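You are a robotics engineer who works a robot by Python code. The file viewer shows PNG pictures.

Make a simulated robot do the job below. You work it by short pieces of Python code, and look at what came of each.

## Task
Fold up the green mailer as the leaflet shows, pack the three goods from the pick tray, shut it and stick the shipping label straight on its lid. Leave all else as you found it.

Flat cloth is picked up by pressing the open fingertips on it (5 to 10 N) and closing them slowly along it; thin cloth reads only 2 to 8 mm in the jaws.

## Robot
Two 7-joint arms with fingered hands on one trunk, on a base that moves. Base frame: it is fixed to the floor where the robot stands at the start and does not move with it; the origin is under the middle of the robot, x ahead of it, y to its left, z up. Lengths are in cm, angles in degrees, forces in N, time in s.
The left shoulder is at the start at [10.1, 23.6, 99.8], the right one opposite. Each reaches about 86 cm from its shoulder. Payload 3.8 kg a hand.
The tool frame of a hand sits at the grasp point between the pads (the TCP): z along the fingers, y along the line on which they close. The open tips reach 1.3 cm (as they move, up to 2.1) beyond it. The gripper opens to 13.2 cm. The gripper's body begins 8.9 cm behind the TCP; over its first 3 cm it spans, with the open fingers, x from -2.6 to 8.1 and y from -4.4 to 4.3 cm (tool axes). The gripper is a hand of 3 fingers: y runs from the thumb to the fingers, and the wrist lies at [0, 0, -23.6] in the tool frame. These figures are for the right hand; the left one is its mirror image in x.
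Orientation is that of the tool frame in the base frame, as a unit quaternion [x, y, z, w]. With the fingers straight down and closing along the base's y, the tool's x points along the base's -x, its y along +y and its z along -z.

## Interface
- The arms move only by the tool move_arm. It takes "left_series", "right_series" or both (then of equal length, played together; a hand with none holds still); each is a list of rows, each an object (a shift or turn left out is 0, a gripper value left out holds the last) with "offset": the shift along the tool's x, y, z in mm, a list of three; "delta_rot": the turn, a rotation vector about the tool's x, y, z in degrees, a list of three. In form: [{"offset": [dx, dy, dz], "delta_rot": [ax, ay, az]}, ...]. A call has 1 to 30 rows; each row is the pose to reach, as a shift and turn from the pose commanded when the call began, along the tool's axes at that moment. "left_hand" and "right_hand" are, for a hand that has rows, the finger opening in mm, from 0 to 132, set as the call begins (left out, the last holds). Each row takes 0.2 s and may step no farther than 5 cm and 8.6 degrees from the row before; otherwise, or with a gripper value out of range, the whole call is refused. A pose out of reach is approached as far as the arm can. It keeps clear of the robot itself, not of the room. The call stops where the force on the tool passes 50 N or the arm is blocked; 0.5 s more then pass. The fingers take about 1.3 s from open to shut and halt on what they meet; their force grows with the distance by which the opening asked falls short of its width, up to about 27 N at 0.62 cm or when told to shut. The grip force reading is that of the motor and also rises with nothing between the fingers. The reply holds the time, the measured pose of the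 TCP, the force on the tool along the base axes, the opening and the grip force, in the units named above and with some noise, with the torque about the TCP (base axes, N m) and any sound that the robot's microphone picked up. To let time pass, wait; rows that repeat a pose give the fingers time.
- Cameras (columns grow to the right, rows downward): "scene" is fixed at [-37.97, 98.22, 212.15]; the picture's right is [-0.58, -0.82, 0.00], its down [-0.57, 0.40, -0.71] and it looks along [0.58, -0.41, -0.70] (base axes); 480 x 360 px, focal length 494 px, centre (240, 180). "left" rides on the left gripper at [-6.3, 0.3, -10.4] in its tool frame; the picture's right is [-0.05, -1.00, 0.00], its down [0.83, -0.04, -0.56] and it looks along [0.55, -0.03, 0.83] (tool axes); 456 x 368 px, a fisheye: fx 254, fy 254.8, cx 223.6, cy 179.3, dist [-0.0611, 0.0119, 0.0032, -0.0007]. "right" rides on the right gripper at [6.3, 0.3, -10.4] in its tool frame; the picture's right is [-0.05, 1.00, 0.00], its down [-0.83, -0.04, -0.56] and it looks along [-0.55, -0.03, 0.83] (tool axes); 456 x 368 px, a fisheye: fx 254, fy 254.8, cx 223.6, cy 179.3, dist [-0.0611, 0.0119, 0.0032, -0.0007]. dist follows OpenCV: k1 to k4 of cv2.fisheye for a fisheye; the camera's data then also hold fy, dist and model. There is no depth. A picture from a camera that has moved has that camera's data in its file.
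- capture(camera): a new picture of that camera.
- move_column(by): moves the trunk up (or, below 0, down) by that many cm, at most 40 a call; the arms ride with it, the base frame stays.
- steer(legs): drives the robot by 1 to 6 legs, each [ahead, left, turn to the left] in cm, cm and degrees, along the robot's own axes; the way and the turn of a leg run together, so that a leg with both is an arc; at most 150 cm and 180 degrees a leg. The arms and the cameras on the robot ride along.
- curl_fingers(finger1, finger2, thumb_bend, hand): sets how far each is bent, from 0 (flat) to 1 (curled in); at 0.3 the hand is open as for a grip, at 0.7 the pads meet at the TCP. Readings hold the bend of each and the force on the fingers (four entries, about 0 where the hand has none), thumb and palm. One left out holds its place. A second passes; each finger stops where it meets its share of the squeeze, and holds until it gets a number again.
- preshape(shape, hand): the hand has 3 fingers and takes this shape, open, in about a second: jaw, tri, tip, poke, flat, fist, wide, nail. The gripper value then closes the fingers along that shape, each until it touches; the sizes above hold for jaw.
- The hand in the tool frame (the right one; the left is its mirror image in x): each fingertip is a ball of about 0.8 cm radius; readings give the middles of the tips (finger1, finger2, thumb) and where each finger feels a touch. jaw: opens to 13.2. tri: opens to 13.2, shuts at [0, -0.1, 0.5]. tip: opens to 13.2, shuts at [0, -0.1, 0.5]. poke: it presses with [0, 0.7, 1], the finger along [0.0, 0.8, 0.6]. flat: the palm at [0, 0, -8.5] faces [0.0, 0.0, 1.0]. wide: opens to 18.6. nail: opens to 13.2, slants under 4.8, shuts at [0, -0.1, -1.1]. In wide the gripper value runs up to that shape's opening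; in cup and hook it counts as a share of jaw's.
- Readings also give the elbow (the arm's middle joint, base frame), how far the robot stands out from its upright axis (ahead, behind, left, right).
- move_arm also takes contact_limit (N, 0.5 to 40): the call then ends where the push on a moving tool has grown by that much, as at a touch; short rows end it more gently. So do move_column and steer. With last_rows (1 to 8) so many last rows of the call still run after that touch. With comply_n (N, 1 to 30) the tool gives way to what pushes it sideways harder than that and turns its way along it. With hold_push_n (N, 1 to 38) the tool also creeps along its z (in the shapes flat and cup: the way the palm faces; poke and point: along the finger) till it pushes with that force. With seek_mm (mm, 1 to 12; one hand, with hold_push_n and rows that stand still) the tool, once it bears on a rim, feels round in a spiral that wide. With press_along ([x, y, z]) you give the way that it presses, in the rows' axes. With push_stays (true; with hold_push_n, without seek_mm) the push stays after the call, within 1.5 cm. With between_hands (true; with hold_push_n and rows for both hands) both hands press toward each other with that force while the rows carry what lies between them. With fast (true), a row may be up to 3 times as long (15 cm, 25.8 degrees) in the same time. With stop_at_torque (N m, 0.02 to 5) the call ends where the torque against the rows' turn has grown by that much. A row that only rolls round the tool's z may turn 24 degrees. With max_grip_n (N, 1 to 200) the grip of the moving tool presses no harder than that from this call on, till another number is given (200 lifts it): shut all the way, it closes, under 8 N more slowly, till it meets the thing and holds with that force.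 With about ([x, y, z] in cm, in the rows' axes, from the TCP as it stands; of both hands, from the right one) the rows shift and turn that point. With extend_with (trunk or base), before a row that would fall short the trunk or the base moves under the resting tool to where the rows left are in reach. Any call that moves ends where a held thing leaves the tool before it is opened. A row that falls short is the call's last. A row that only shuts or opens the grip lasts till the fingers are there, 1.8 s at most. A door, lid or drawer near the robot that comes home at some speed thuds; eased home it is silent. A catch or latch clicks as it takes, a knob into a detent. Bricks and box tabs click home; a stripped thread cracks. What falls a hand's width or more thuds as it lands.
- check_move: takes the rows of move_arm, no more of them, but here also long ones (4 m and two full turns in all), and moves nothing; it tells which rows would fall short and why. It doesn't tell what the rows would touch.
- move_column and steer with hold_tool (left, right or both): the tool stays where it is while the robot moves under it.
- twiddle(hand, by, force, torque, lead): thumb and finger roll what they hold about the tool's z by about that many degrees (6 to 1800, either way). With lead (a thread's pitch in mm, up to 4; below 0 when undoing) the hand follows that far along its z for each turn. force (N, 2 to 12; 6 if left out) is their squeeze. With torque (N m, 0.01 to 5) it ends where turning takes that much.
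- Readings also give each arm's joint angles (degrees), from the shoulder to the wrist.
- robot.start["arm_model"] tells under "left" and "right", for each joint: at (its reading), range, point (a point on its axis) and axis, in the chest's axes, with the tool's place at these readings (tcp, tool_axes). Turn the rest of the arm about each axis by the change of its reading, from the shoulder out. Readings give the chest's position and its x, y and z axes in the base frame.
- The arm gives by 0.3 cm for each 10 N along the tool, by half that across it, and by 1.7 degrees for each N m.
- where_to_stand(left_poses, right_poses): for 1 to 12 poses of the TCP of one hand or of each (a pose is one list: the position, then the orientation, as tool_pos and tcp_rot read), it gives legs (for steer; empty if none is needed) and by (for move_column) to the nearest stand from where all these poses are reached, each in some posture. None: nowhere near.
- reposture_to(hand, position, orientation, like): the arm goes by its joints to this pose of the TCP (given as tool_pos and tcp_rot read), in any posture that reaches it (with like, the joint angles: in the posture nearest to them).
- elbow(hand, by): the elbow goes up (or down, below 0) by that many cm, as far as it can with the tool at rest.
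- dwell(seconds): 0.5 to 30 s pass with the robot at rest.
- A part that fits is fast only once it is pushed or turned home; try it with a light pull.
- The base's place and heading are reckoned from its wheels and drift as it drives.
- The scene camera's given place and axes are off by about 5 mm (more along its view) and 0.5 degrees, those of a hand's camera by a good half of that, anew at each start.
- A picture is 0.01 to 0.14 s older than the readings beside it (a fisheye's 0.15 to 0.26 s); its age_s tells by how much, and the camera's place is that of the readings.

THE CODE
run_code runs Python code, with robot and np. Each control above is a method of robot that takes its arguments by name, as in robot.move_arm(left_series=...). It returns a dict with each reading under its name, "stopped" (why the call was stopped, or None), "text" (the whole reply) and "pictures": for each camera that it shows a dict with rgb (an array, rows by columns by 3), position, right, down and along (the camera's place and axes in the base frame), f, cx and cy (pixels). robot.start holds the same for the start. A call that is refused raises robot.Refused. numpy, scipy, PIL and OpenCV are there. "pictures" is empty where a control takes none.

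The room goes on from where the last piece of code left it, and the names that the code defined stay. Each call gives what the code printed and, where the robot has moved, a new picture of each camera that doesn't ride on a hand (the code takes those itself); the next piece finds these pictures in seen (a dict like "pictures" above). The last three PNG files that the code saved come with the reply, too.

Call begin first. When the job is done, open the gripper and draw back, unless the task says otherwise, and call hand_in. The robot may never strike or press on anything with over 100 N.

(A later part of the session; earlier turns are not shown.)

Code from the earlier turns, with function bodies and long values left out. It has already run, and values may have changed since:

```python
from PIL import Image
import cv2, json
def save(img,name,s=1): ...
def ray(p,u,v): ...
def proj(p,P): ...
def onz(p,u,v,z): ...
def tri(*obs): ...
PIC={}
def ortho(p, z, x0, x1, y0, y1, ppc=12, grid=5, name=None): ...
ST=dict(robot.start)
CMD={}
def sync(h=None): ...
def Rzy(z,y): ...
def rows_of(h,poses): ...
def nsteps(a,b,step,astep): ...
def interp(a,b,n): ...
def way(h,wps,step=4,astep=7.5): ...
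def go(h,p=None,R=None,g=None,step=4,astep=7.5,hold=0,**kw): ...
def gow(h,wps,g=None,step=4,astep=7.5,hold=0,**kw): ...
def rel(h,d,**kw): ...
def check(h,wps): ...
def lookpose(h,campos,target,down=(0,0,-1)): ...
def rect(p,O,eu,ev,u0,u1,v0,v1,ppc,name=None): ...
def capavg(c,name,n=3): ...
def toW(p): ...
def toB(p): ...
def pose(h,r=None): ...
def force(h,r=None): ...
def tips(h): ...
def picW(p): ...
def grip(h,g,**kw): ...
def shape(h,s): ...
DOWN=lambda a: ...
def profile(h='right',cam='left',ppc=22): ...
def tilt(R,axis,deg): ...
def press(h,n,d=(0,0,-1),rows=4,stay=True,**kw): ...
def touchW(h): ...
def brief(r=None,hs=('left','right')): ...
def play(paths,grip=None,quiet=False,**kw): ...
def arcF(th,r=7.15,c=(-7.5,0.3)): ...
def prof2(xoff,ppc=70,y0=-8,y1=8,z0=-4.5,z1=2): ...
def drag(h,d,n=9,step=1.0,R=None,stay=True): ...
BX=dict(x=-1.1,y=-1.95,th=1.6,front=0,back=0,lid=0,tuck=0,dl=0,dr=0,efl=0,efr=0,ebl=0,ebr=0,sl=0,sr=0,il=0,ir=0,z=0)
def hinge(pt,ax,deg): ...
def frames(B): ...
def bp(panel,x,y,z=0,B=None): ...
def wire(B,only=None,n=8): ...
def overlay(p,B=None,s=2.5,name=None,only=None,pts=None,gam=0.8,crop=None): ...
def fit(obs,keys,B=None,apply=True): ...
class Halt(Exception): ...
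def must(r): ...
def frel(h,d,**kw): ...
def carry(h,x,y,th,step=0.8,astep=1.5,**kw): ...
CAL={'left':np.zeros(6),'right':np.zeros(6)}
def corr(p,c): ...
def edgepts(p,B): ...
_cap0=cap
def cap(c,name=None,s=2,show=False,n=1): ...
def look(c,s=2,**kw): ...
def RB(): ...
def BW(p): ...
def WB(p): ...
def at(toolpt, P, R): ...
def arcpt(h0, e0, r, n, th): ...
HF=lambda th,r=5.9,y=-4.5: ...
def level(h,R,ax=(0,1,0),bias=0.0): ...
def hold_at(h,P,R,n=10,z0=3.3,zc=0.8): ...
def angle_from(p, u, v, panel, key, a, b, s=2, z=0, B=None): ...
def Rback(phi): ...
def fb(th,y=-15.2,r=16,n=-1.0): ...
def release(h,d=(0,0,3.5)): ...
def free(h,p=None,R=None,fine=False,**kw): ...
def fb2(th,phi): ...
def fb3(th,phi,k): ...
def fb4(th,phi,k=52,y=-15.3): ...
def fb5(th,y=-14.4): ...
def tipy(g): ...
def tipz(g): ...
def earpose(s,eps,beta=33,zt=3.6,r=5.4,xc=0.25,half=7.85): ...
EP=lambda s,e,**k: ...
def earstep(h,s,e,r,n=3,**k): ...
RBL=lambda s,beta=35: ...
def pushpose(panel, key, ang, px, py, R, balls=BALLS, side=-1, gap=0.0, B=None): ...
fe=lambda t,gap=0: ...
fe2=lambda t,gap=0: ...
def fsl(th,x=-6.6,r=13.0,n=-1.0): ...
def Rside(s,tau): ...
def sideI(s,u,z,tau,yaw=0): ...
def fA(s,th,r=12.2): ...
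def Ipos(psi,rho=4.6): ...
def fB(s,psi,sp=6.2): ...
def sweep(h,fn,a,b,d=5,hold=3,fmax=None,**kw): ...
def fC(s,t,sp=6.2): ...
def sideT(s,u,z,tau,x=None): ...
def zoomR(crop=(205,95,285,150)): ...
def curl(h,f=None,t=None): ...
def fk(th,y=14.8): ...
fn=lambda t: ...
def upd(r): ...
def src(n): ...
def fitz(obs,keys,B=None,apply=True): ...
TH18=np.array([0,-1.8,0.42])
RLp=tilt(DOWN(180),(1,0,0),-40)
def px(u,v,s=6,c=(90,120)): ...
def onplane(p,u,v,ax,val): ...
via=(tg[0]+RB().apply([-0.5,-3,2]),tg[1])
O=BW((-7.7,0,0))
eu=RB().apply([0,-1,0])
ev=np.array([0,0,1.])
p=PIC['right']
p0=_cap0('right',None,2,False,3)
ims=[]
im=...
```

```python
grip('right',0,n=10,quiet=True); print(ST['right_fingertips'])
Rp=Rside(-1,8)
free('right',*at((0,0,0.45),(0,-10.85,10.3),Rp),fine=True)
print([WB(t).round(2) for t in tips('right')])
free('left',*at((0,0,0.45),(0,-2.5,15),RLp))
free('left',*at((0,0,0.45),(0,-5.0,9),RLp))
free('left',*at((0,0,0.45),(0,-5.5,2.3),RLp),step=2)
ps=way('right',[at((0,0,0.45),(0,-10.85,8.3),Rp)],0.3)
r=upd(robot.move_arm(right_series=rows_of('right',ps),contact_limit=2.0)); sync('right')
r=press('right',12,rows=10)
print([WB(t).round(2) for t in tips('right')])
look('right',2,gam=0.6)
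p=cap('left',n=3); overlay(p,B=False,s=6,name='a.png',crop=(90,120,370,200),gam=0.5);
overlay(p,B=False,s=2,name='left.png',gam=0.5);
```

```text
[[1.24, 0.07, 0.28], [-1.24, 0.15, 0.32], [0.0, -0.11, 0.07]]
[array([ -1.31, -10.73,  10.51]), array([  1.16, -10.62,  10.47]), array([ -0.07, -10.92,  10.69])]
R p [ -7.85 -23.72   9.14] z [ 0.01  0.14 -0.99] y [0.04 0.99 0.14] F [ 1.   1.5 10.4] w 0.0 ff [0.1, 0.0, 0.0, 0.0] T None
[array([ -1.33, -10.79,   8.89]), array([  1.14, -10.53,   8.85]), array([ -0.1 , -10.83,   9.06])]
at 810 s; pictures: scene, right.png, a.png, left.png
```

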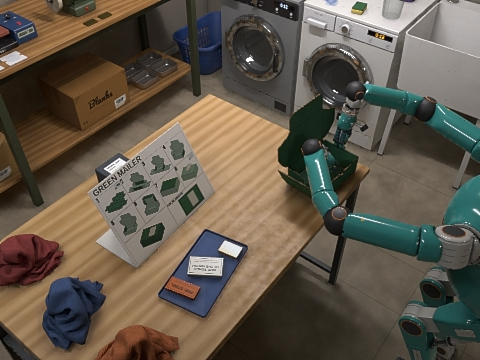

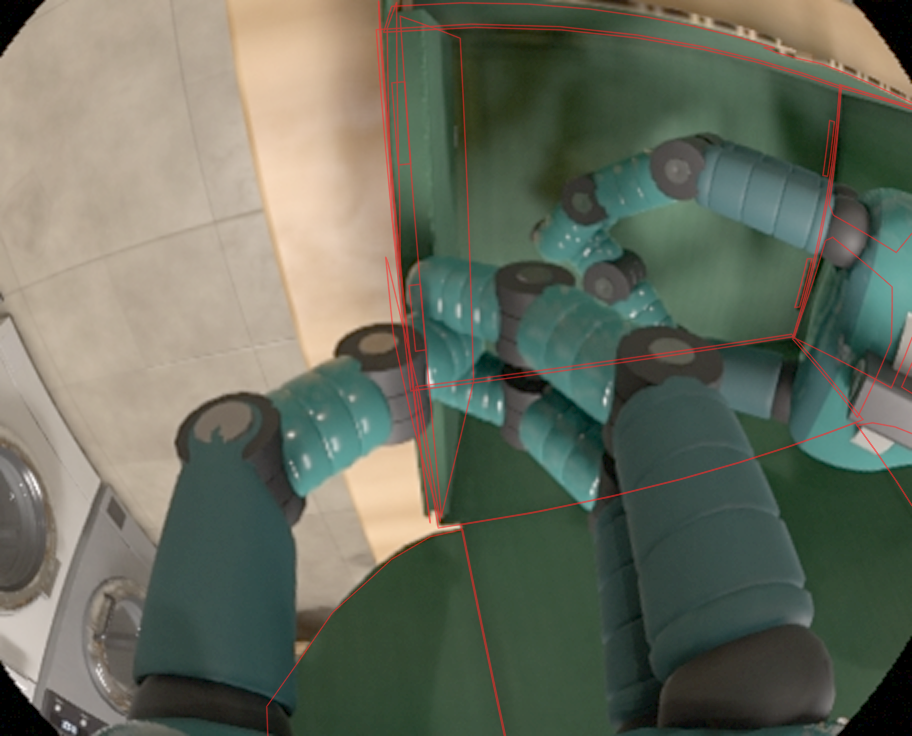

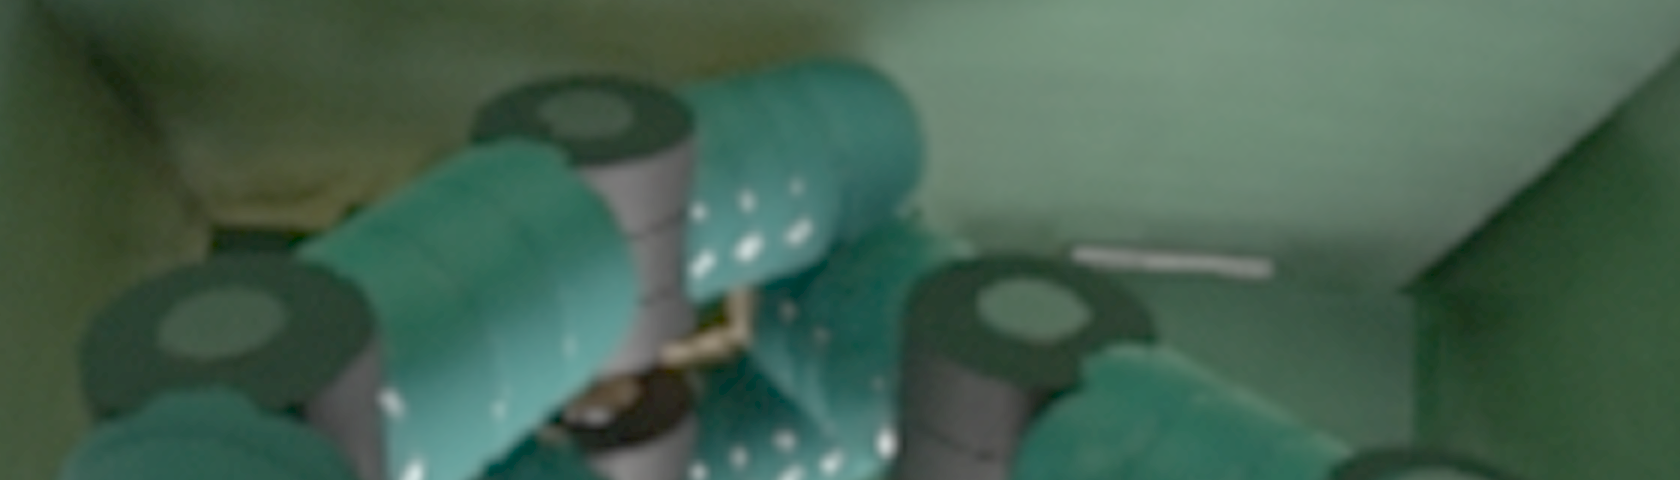

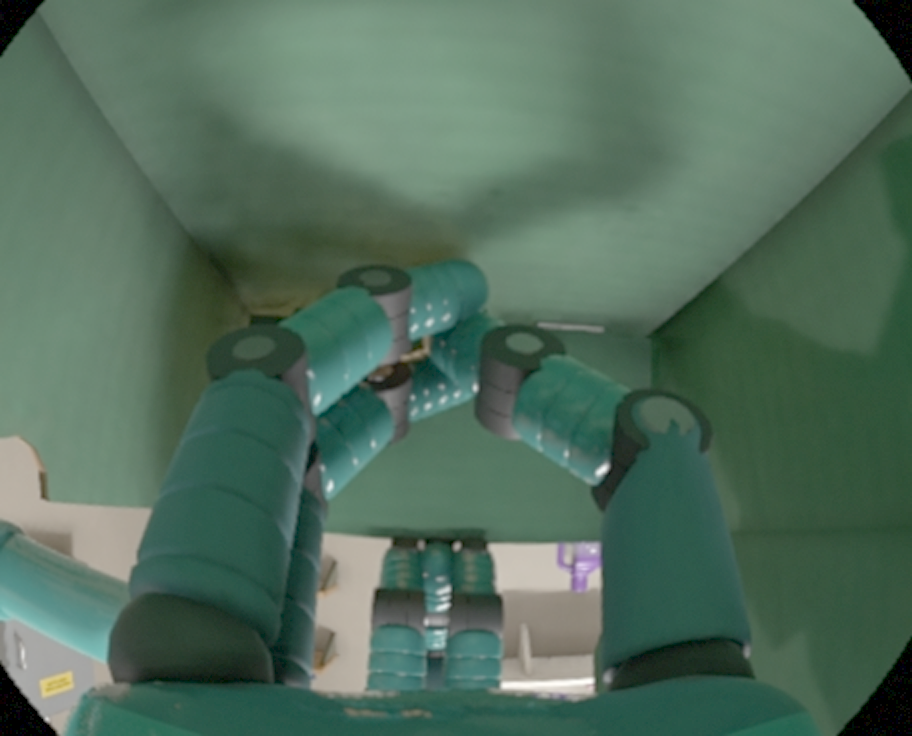

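```python
def st(tag):
    print(tag,'FL',force('left').round(1),'FR',force('right').round(1),'Ltip',[WB(t).round(2) for t in tips('left')][1],'Rtips',[WB(t).round(2) for t in tips('right')])
for yy in [-7.6,-8.1,-8.4,-8.7,-9.0]:
    r=go('left',*at((0,0,0.45),(0,yy,2.15),RLp),step=0.5,hold=3,quiet=True); st(yy)
    if r['stopped'] or force('left')[1]>3: break
p=cap('left',n=3); a=overlay(p,B=False,s=6,crop=(240,130,370,180),gam=0.5)
ims=[a]
for n in [20,28]:
    r=press('right',n,rows=10); st(n)
    p=cap('left',n=3); ims.append(overlay(p,B=False,s=6,crop=(240,130,370,180),gam=0.5))
    if r['stopped']: break
Image.fromarray(np.vstack(ims)).save('a.png')
look('right',2,gam=0.6);
```

```text
-7.6 FL [-0.2 -0.   0.3] FR [ 1.5  1.8 11.7] Ltip [ 0.09 -8.22  3.12] Rtips [array([ -1.33, -10.8 ,   8.89]), array([  1.13, -10.54,   8.85]), array([ -0.1 , -10.84,   9.06])]
-8.1 FL [ 0.1  0.  -0.1] FR [ 1.6  1.7 11.7] Ltip [ 0.14 -8.72  3.15] Rtips [array([ -1.33, -10.8 ,   8.89]), array([  1.13, -10.54,   8.85]), array([ -0.1 , -10.84,   9.06])]
-8.4 FL [0.1 0.5 0.4] FR [ 1.8  1.6 11.2] Ltip [ 0.09 -8.91  3.06] Rtips [array([ -1.34, -10.8 ,   8.87]), array([  1.12, -10.54,   8.83]), array([ -0.11, -10.84,   9.04])]
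-8.7 FL [0.3 0.7 0.2] FR [ 0.7  1.4 11.3] Ltip [ 0.15 -9.13  3.09] Rtips [array([ -1.35, -10.76,   8.84]), array([  1.12, -10.51,   8.79]), array([ -0.12, -10.81,   9.01])]
-9.0 FL [-0.5  4.9  0.9] FR [ 0.7  0.5 11. ] Ltip [ 0.1  -9.48  3.  ] Rtips [array([ -1.15, -10.78,   8.69]), array([  1.16, -10.38,   8.67]), array([ -0.07, -10.68,   8.89])]
R p [ -7.73 -23.62   8.6 ] z [ 0.01  0.14 -0.99] y [0.04 0.99 0.14] F [ 1.4  0.9 17.8] w 0.0 ff [35.7, 0.1, 0.0, 0.1] T [array([ -8.61, -24.22,   8.23]), None, None]
20 FL [0.2 2.3 1.1] FR [ 1.4  0.9 17.8] Ltip [ 0.08 -9.59  3.13] Rtips [array([ -1.28, -11.25,   8.73]), array([  1.24, -10.44,   8.31]), array([ -0.07, -10.5 ,   8.63])]
R p [ -7.86 -23.79   8.14] z [ 0.01  0.13 -0.99] y [0.04 0.99 0.13] F [ 1.7  1.2 25. ] w 0.0 ff [45.6, 0.0, 0.0, 0.1] T [array([ -8.72, -25.23,   8.18]), None, None]
28 FL [-0.1 -0.1  4.8] FR [ 1.7  1.2 25. ] Ltip [-0.16 -9.75  3.36] Rtips [array([ -1.35, -12.22,   8.66]), array([  1.1 , -10.48,   7.76]), array([ -0.06, -10.94,   8.  ])]
at 821 s; pictures: scene, a.png, right.png
```

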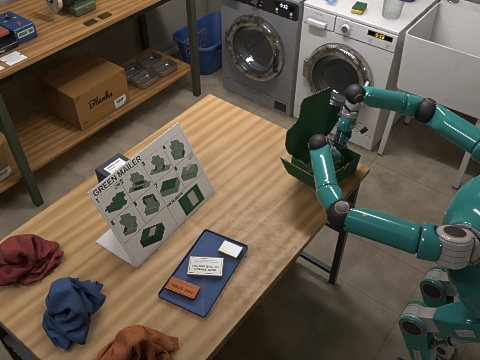

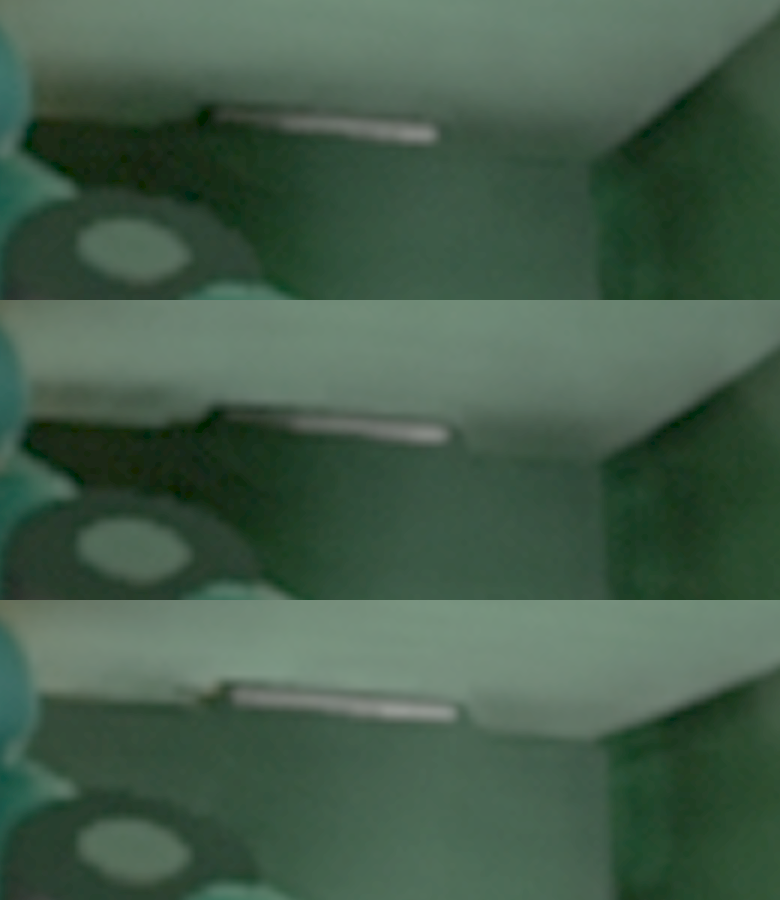

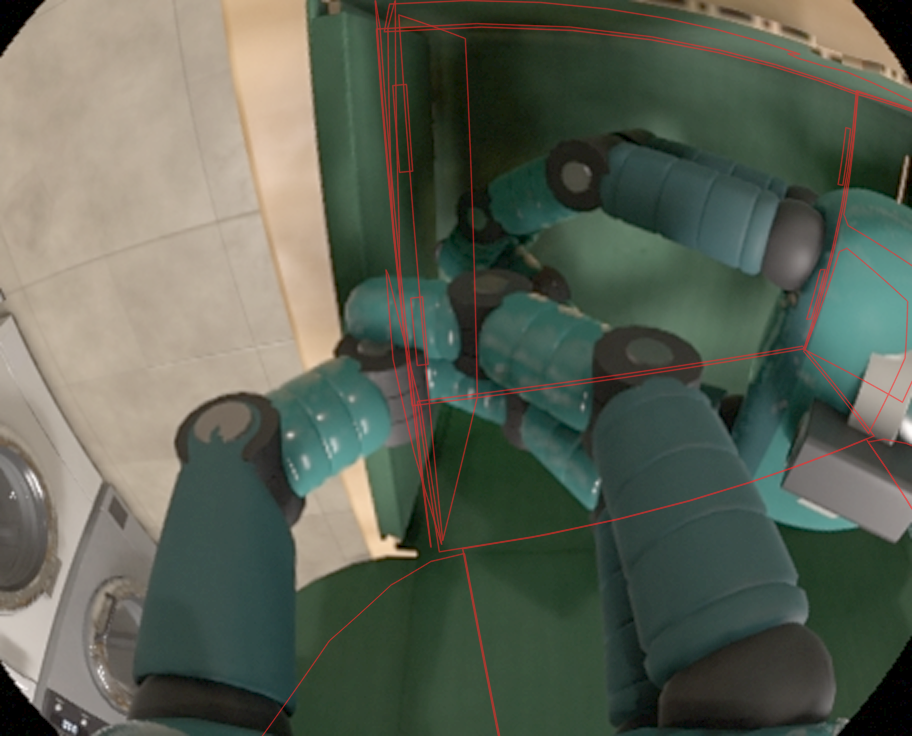

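```python
r=press('right',15,rows=8); st(15)
r=press('right',6,rows=10); st(6)
look('right',2,gam=0.6);
p=cap('left',n=3); overlay(p,B=False,s=2,name='left.png',gam=0.5);
```

```text
R p [ -7.9  -23.62   8.44] z [ 0.01  0.13 -0.99] y [0.05 0.99 0.13] F [ 1.3  1.3 18.1] w 0.0 ff [30.5, 0.0, 0.0, 0.0] T [array([ -8.8 , -24.8 ,   8.26]), None, None]
15 FL [-1.1 -0.   4.1] FR [ 1.3  1.3 18.1] Ltip [ 0.06 -9.6   3.21] Rtips [array([ -1.34, -11.81,   8.82]), array([  1.01, -10.52,   8.05]), array([ -0.16, -10.53,   8.47])]
R p [ -7.98 -23.6    8.52] z [ 0.01  0.14 -0.99] y [0.05 0.99 0.14] F [1.  2.1 7.9] w 0.0 ff [0.0, 0.0, 0.0, 0.1] T None
6 FL [-1.4  0.4  3.7] FR [1.  2.1 7.9] Ltip [-0.   -9.66  3.23] Rtips [array([ -1.5 , -11.66,   8.74]), array([  1.01, -10.58,   8.22]), array([ -0.24, -10.4 ,   8.53])]
at 826 s; pictures: scene, right.png, left.png
```

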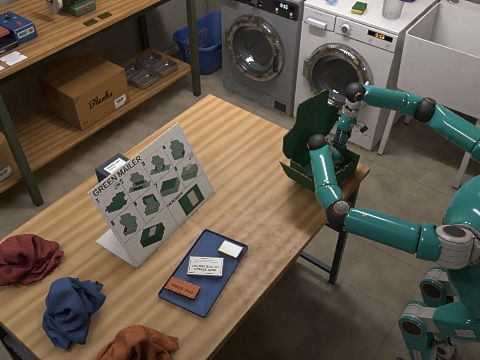

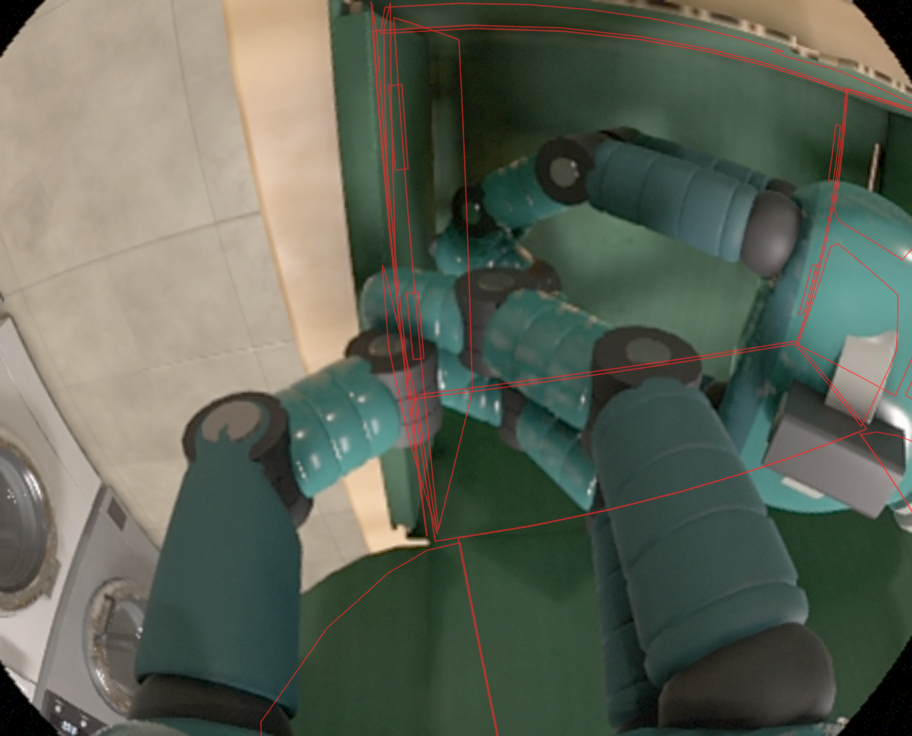

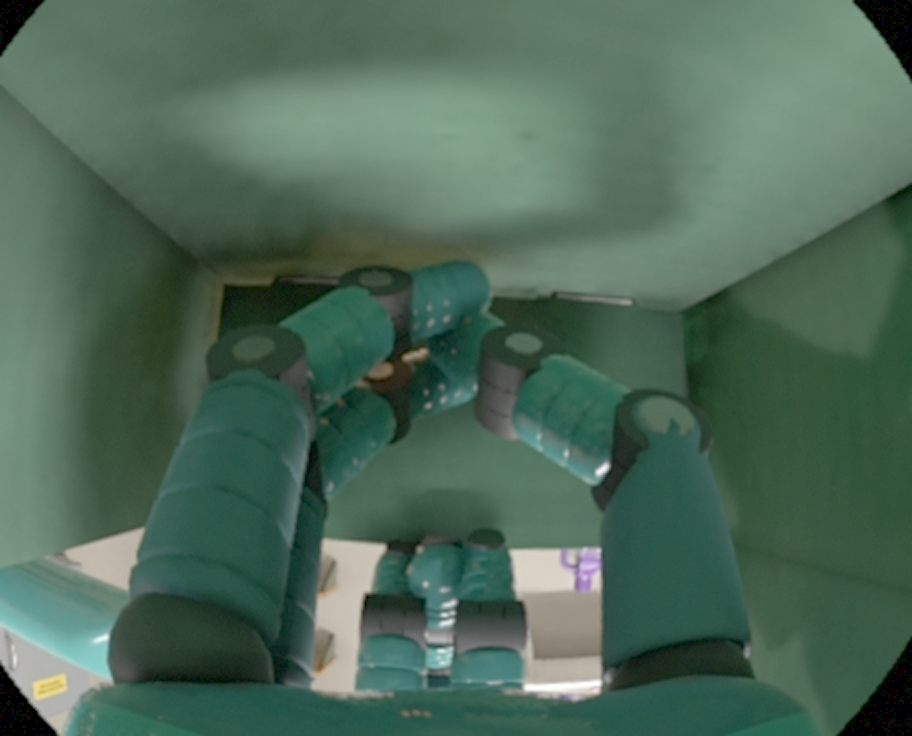

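```python
sync()
pr_=[(CMD['right'][0]+RB().apply([0,0.8*min(1,t*1.5),2.2*t]),CMD['right'][1]) for t in np.linspace(0.1,1,10)]
pl_=[(CMD['left'][0]+RB().apply([0,0.5*t,0]),CMD['left'][1]) for t in np.linspace(0.1,1,10)]
r=play({'right':pr_+[pr_[-1]]*2,'left':pl_+[pl_[-1]]*2}); st('up')
look('right',2,gam=0.6);
p=cap('left',n=3); overlay(p,B=False,s=2,name='left.png',gam=0.5);
```

```text
R p [ -7.72 -23.14  10.29] z [ 0.    0.13 -0.99] y [0.04 0.99 0.13] F [-0.1  0.2 -0.2] w 0.0 ff [0.1, 0.1, 0.1, 0.0] T None
L p [ -7.51 -20.93   2.6 ] z [-0.04 -0.64 -0.77] y [-1.    0.06  0.01] F [ 0.1 -0.  -0.2] w 0.01 ff [0.0, 0.0, 0.0, 0.0] T None
up FL [ 0.1 -0.  -0.2] FR [-0.1  0.2 -0.2] Ltip [ 0.23 -9.08  3.09] Rtips [array([ -1.3 , -11.  ,  10.28]), array([ 1.16, -9.76,  9.85]), array([ -0.03, -10.08,  10.2 ])]
at 832 s; pictures: scene, right.png, left.png
```

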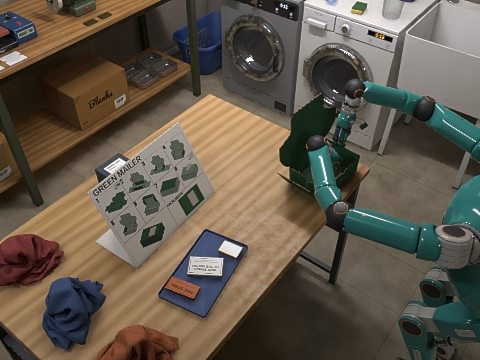

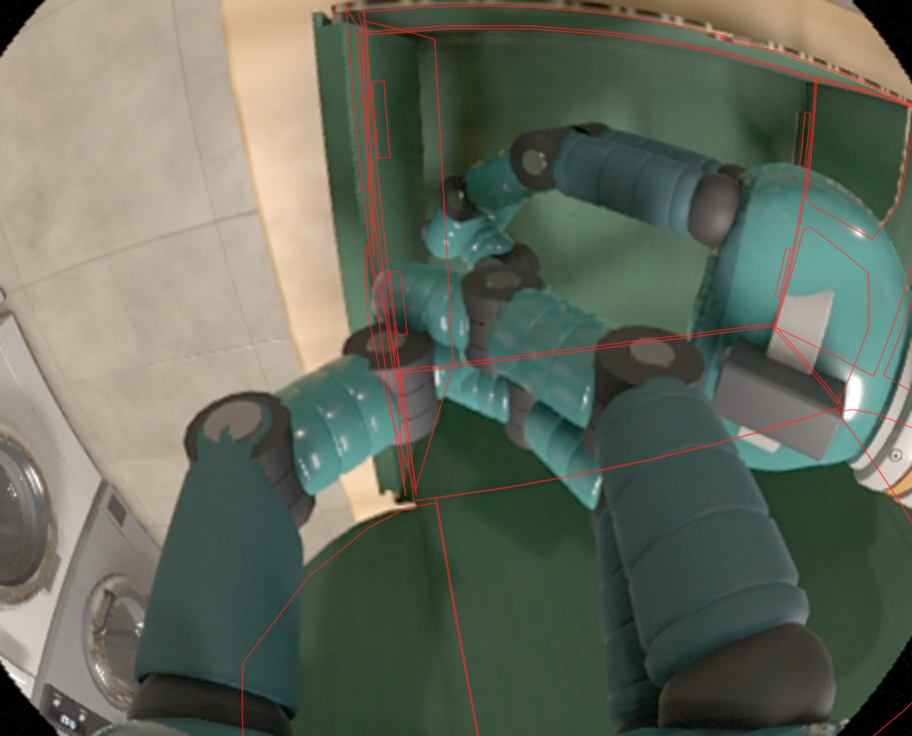

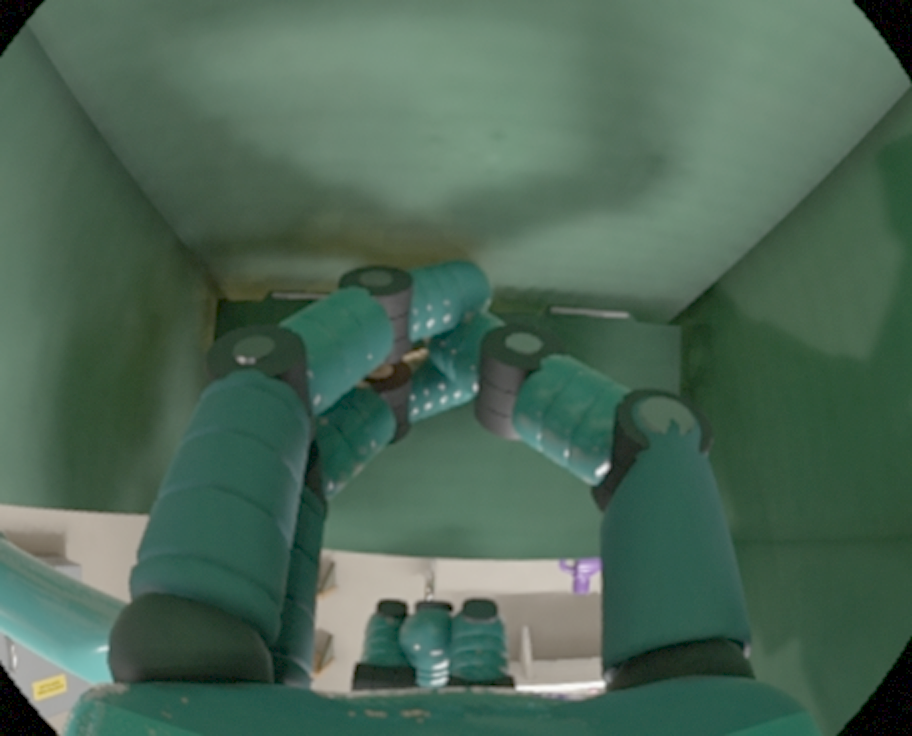

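```python
p=cap('left',n=6); a=overlay(p,B=False,s=6,crop=(90,125,370,185),gam=0.5)
Image.fromarray(a).save('a.png')
q=cap('right',n=6); overlay(q,B=False,s=6,crop=(140,0,280,140),gam=0.45,name='b.png');
```

```text
at 835 s; pictures: a.png, b.png
```

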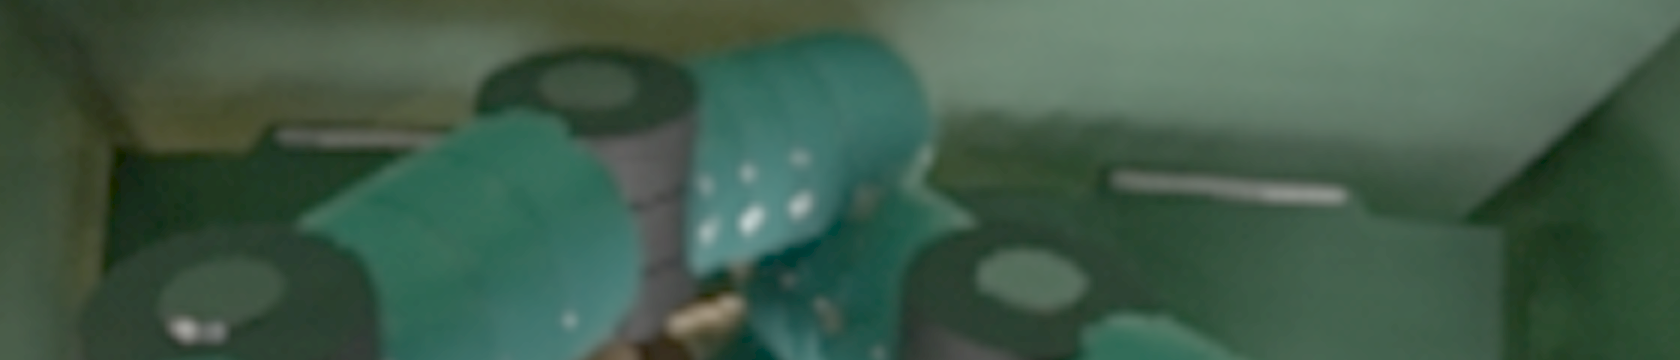

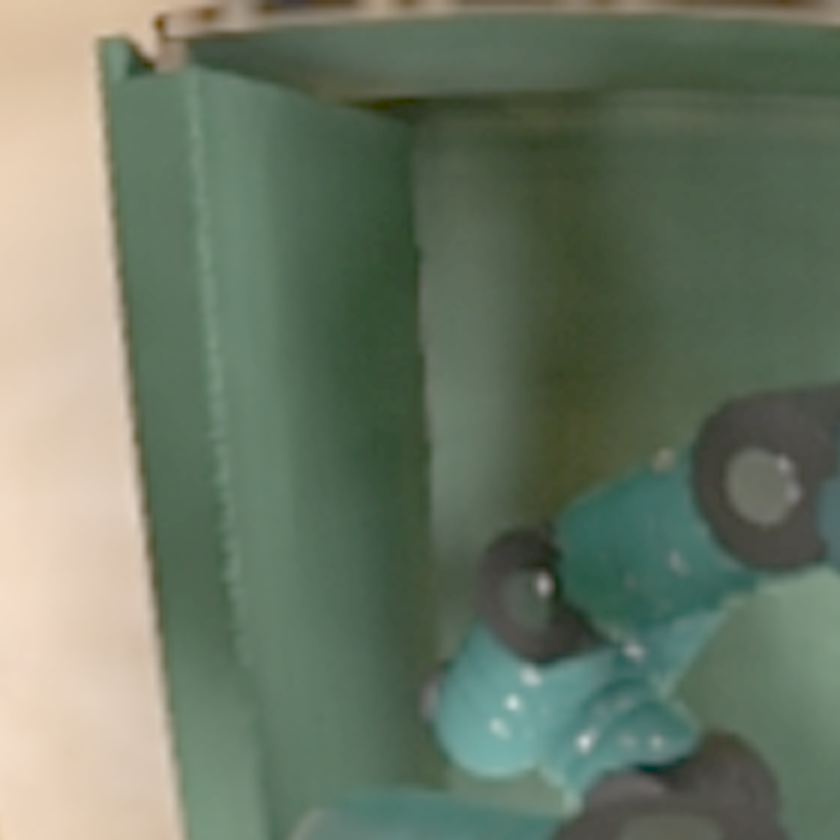

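```python
frel('right',(0,0,2.5))
grip('right',60,n=5,quiet=True)
def spineview(h,s,z=8.0):
    q=cap(h,n=3)
    im=rect(q,BW((0,0,z)),RB().apply([0,s,0]),RB().apply([-1,0,0]),8,14,-9,9,50)
    im=np.ascontiguousarray((255*(im/255.)**0.5).astype(np.uint8))
    for u in range(9,14):
        for a,b in((0,30),(440,460),(870,900)): cv2.line(im,((u-8)*50,a),((u-8)*50,b),(255,255,0),1)
        cv2.putText(im,str(u),((u-8)*50+2,25),0,0.5,(255,255,255),1)
    Image.fromarray(im).save('a.png'); print('cam',WB(q['position']))
spineview('right',-1)
look('right',2,gam=0.6);
```

```text
cam [ -6.21 -10.92  22.23]
at 841 s; pictures: scene, a.png, right.png
```

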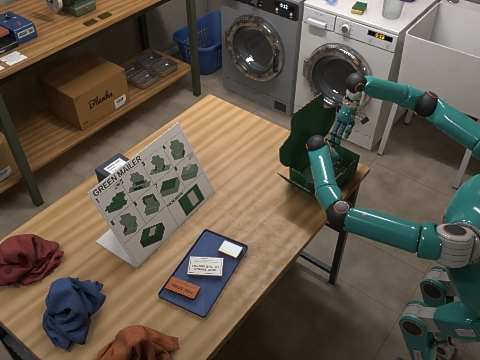

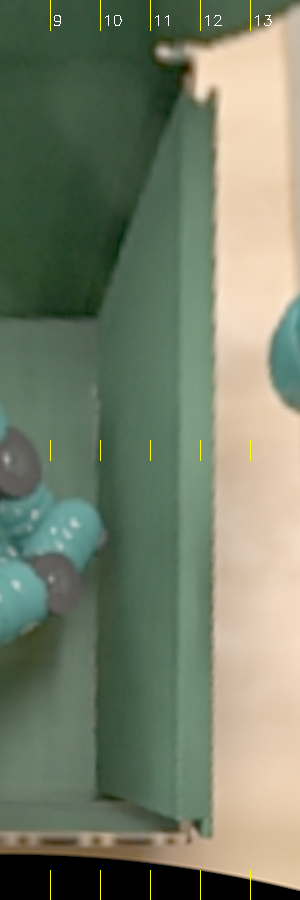

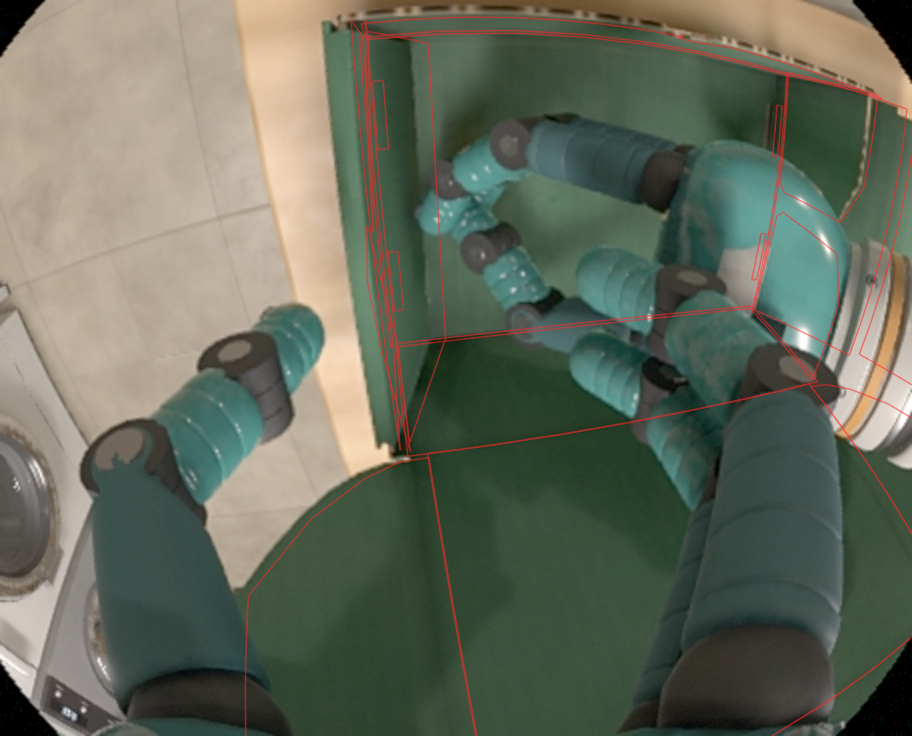

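```python
BX.update(y=-13.55,ir=166)
Rr=Rside(-1,70)
grip('right',18,n=4,quiet=True)
free('right',*at((0,0,0),(0,-14.5,12),Rside(-1,40)))
free('right',*at(TH18,(0,-13.6,7.6),Rr))
free('right',*at(TH18,(0,-12.65,6.6),Rr),fine=True)
ps=way('right',[at(TH18,(0,-12.65,4.9),Rr)],0.3)
r=upd(robot.move_arm(right_series=rows_of('right',ps),contact_limit=2.0)); sync('right')
r=press('right',7,rows=8); st('cup')
ims=[]
for yy in [-8.3,-8.6,-8.9,-9.2,-9.5,-9.8]:
    r=go('left',*at((0,0,0.45),(0,yy,2.1),RLp),step=0.5,hold=3,quiet=True); st(yy)
    p=cap('left',n=2); ims.append(overlay(p,B=False,s=6,crop=(240,135,370,170),gam=0.5))
    if r['stopped'] or force('left')[1]>7: break
Image.fromarray(np.vstack(ims)).save('a.png')
look('right',2,gam=0.6);
```

```text
R p [ -7.78 -26.07   7.07] z [ 0.05  0.94 -0.34] y [0.01 0.34 0.94] F [-0.4 -0.7  5.2] w 1.8 ff [3.9, 3.0, 0.0, 0.1] T [array([ -8.87, -24.59,   8.06]), array([ -6.6 , -24.75,   8.02]), None]
cup FL [-0.   0.   0.2] FR [-0.4 -0.7  5.2] Ltip [ 0.2  -8.63  3.07] Rtips [array([ -1.13, -11.37,   8.56]), array([  1.23, -11.36,   8.57]), array([  0.03, -12.78,   5.3 ])]
-8.3 FL [0.3 0.3 0.3] FR [0.1 0.1 7.6] Ltip [ 0.3  -9.03  2.83] Rtips [array([ -1.17, -11.47,   8.53]), array([  1.2 , -11.36,   8.56]), array([  0.03, -12.73,   5.34])]
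-8.6 FL [-0.   0.9  0.1] FR [0.1 0.9 7.6] Ltip [ 0.17 -9.45  2.83] Rtips [array([ -1.24, -11.53,   8.54]), array([  1.07, -11.51,   8.69]), array([ -0.04, -12.79,   5.35])]
-8.9 FL [0.  1.3 0.2] FR [0.1 1.  7.1] Ltip [ 0.3  -9.74  2.72] Rtips [array([ -1.23, -11.52,   8.53]), array([  1.07, -11.5 ,   8.68]), array([ -0.04, -12.78,   5.34])]
-9.2 FL [ 0.4  2.7 -0.6] FR [-0.2 -0.2  7.3] Ltip [  0.26 -10.     2.84] Rtips [array([ -1.22, -11.46,   8.51]), array([  1.08, -11.55,   8.67]), array([ -0.03, -12.83,   5.33])]
-9.5 FL [-0.6  4.9  0.2] FR [-0.  -2.2  7.7] Ltip [  0.36 -10.16   2.86] Rtips [array([ -1.15, -11.54,   8.5 ]), array([  1.11, -11.49,   8.61]), array([ -0.  , -12.76,   5.27])]
-9.8 FL [-1.   8.   0.4] FR [-0.  -4.6  7.6] Ltip [  0.3  -10.2    2.68] Rtips [array([ -1.21, -11.57,   8.53]), array([  1.05, -11.52,   8.63]), array([ -0.08, -12.8 ,   5.3 ])]
at 857 s; pictures: scene, a.png, right.png
```

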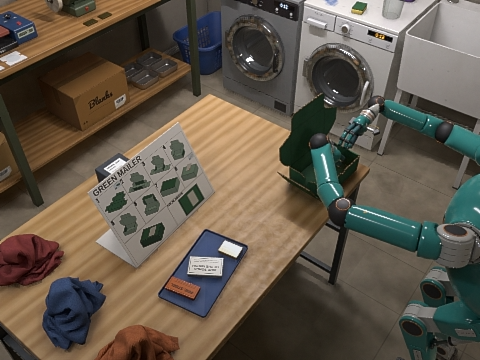

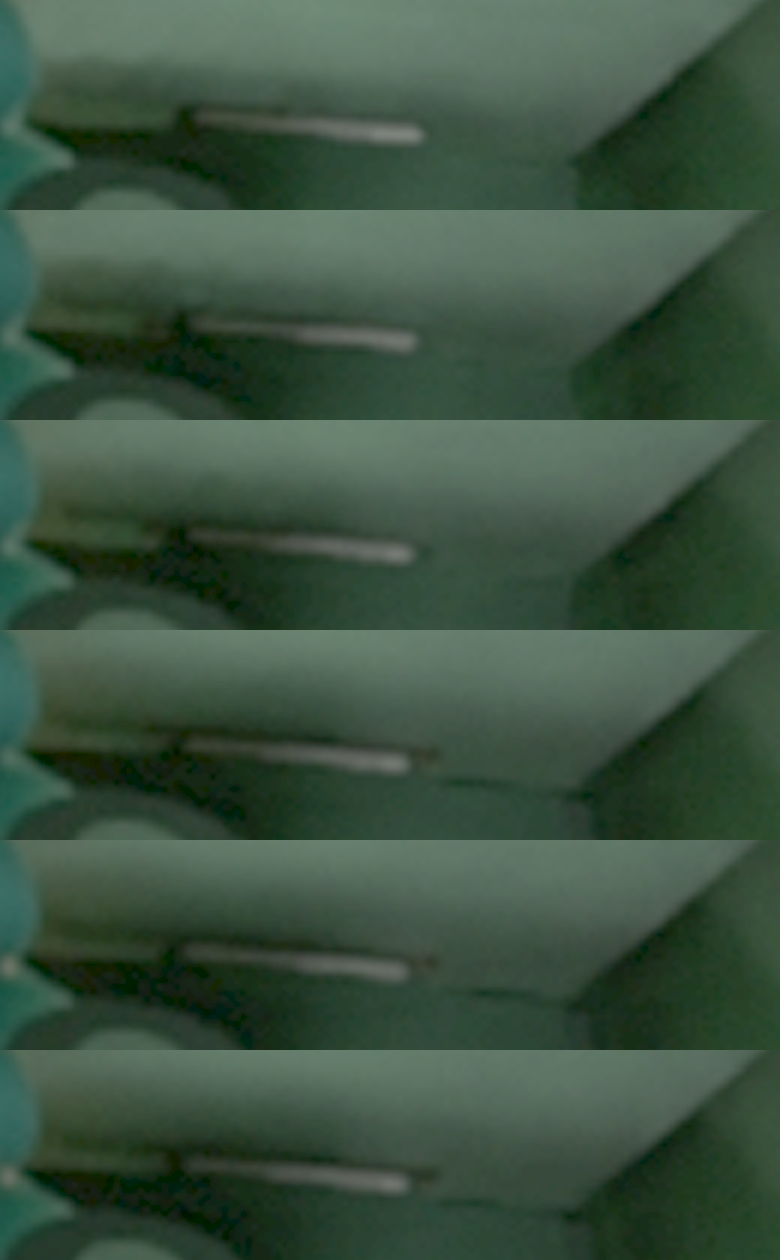

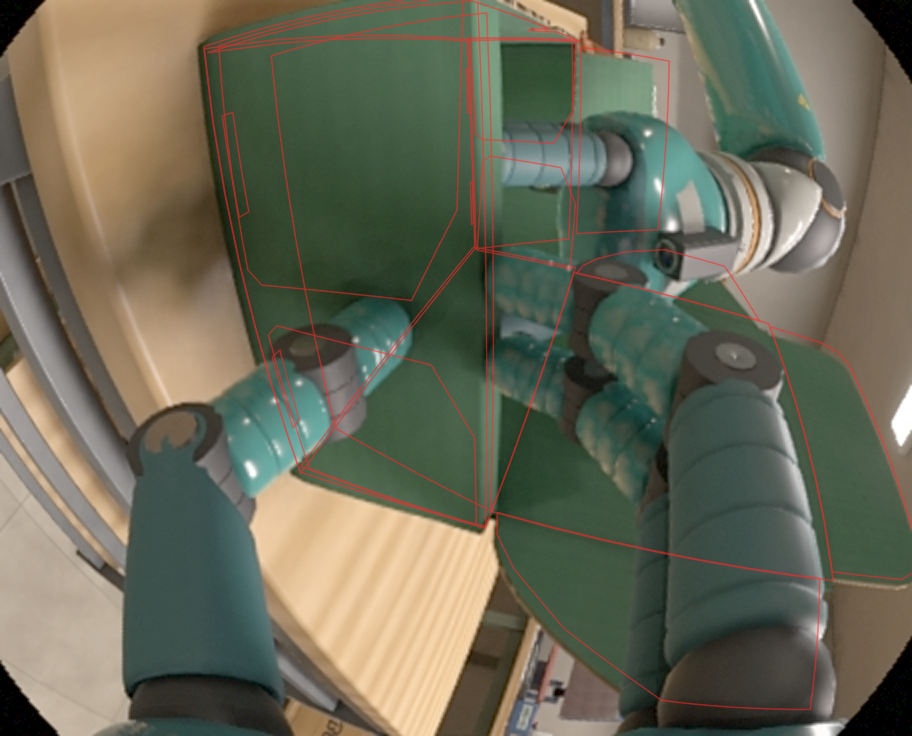

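```python
r=go('left',*at((0,0,0.45),(0,-9.2,2.1),RLp),step=0.3,hold=3,quiet=True); st('relax')
ims=[]
p=cap('left',n=2); ims.append(overlay(p,B=False,s=6,crop=(240,135,370,170),gam=0.5))
for n in [13,18,23]:
    r=press('right',n,rows=10); st(n)
    p=cap('left',n=2); ims.append(overlay(p,B=False,s=6,crop=(240,135,370,170),gam=0.5))
    if r['stopped'] or WB(tips('right')[0])[1]>-11.1 or abs(force('left')[2])>2.5: break
Image.fromarray(np.vstack(ims)).save('a.png')
look('right',2,gam=0.6);
```

```text
relax FL [0.  0.4 0.3] FR [ 0.3 -3.2  7.7] Ltip [  0.15 -10.07   2.75] Rtips [array([ -1.22, -11.58,   8.51]), array([  1.04, -11.53,   8.61]), array([ -0.08, -12.81,   5.28])]
R p [ -7.83 -26.23   6.92] z [ 0.05  0.94 -0.33] y [0.01 0.33 0.94] F [ 0.6 -4.2 11.9] w 1.76 ff [7.7, 6.8, 0.8, 0.0] T [array([ -8.98, -24.85,   7.97]), array([ -6.69, -24.96,   7.96]), array([ -7.3 , -25.51,   4.54])]
13 FL [ 0.4  0.6 -0.2] FR [ 0.6 -4.2 11.9] Ltip [  0.13 -10.05   2.8 ] Rtips [array([ -1.19, -11.56,   8.49]), array([  1.23, -11.48,   8.44]), array([ -0.  , -12.92,   5.15])]
R p [ -7.82 -26.19   6.95] z [ 0.06  0.94 -0.33] y [0.   0.33 0.95] F [ 0.7 -4.  17.4] w 1.94 ff [10.4, 9.0, 0.4, 0.1] T [array([ -9.07, -24.98,   7.87]), array([ -6.72, -24.97,   7.89]), None]
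18 FL [ 0.2  0.7 -0.2] FR [ 0.7 -4.  17.4] Ltip [  0.12 -10.03   2.8 ] Rtips [array([ -1.25, -11.65,   8.42]), array([  1.2 , -11.57,   8.43]), array([  0.01, -12.87,   5.17])]
R p [ -7.84 -26.24   6.89] z [ 0.06  0.94 -0.32] y [0.   0.32 0.95] F [ 0.6 -4.4 22.1] w 1.78 ff [12.0, 11.1, 0.0, 0.1] T [array([ -9.01, -24.87,   7.86]), array([ -6.66, -24.98,   7.95]), None]
23 FL [ 0.2  0.6 -0.2] FR [ 0.6 -4.4 22.1] Ltip [  0.11 -10.02   2.81] Rtips [array([ -1.26, -11.77,   8.37]), array([  1.19, -11.54,   8.41]), array([ -0.01, -12.92,   5.11])]
at 865 s; pictures: scene, a.png, right.png
```

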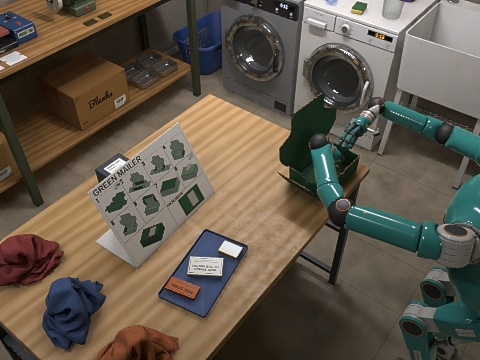

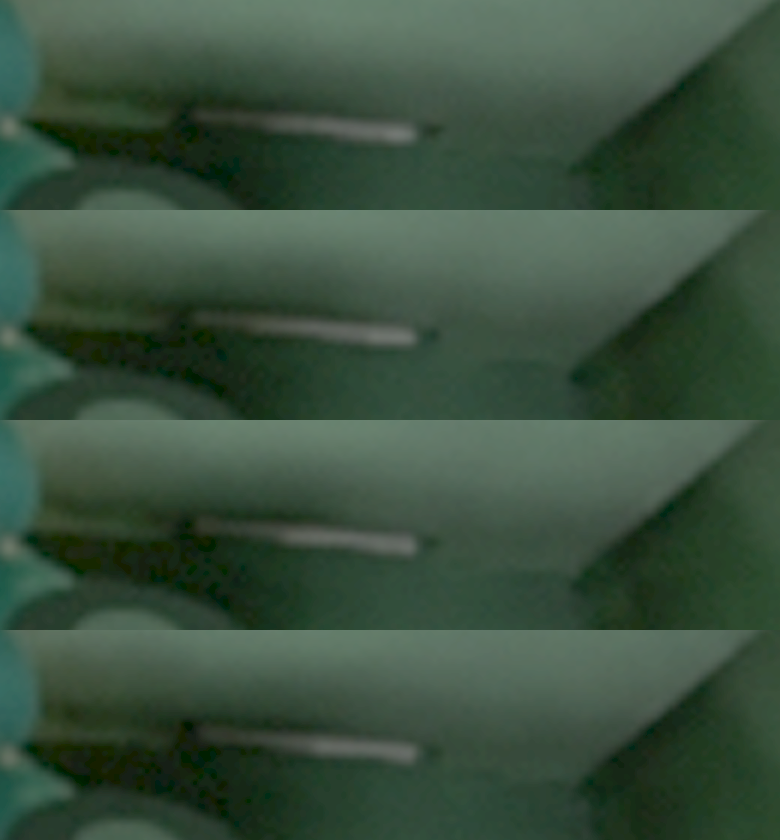

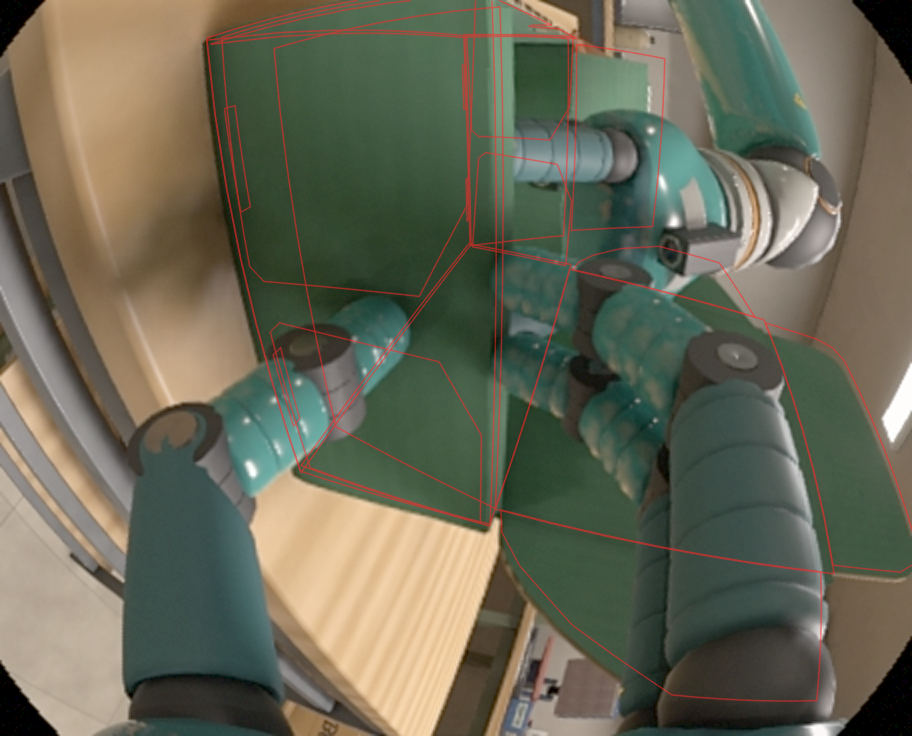

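```python
ims=[]
def snap():
    p=cap('left',n=3); ims.append(overlay(p,B=False,s=6,crop=(230,135,370,175),gam=0.5))
r=go('left',*at((0,0,0.45),(0,-7.3,2.2),RLp),step=0.5,hold=2,quiet=True); st('back'); snap()
r=press('right',10,rows=8); snap()
r=press('right',3,rows=8); snap()
r=release('right',(0,-0.2,0.8)); snap()
r=go('right',CMD['right'][0]+RB().apply([0,-2,1.5]),step=0.4,hold=2); snap()
Image.fromarray(np.vstack(ims)).save('a.png')
look('right',2,gam=0.6); overlay(PIC['left'],B=False,s=2,name='left.png',gam=0.5);
```

```text
back FL [-0.3 -0.2  0. ] FR [ 1.3 -3.5 23.1] Ltip [ 0.1  -8.1   2.92] Rtips [array([ -1.23, -11.72,   8.35]), array([  1.13, -11.65,   8.39]), array([ -0.01, -12.89,   5.14])]
R p [ -7.71 -26.08   7.28] z [ 0.05  0.94 -0.34] y [0.01 0.34 0.94] F [ 0.1 -2.8 13.3] w 1.78 ff [5.1, 4.2, 3.5, 0.1] T [array([ -8.9 , -24.9 ,   7.95]), array([ -6.52, -24.98,   7.86]), array([ -7.27, -25.46,   4.99])]
R p [ -7.82 -25.98   7.17] z [ 0.05  0.94 -0.34] y [0.01 0.34 0.94] F [-0.2 -2.1  4. ] w 1.73 ff [1.2, 0.5, 0.0, 0.1] T [array([ -8.96, -24.57,   7.97]), array([ -6.57, -24.5 ,   8.09]), None]
R p [ -7.98 -28.24   9.38] z [ 0.05  0.94 -0.35] y [0.01 0.35 0.94] F [ 0.1 -0.   0.1] w 1.85 ff [0.0, 0.0, 0.1, 0.0] T None
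at 873 s; pictures: scene, a.png, right.png, left.png
```

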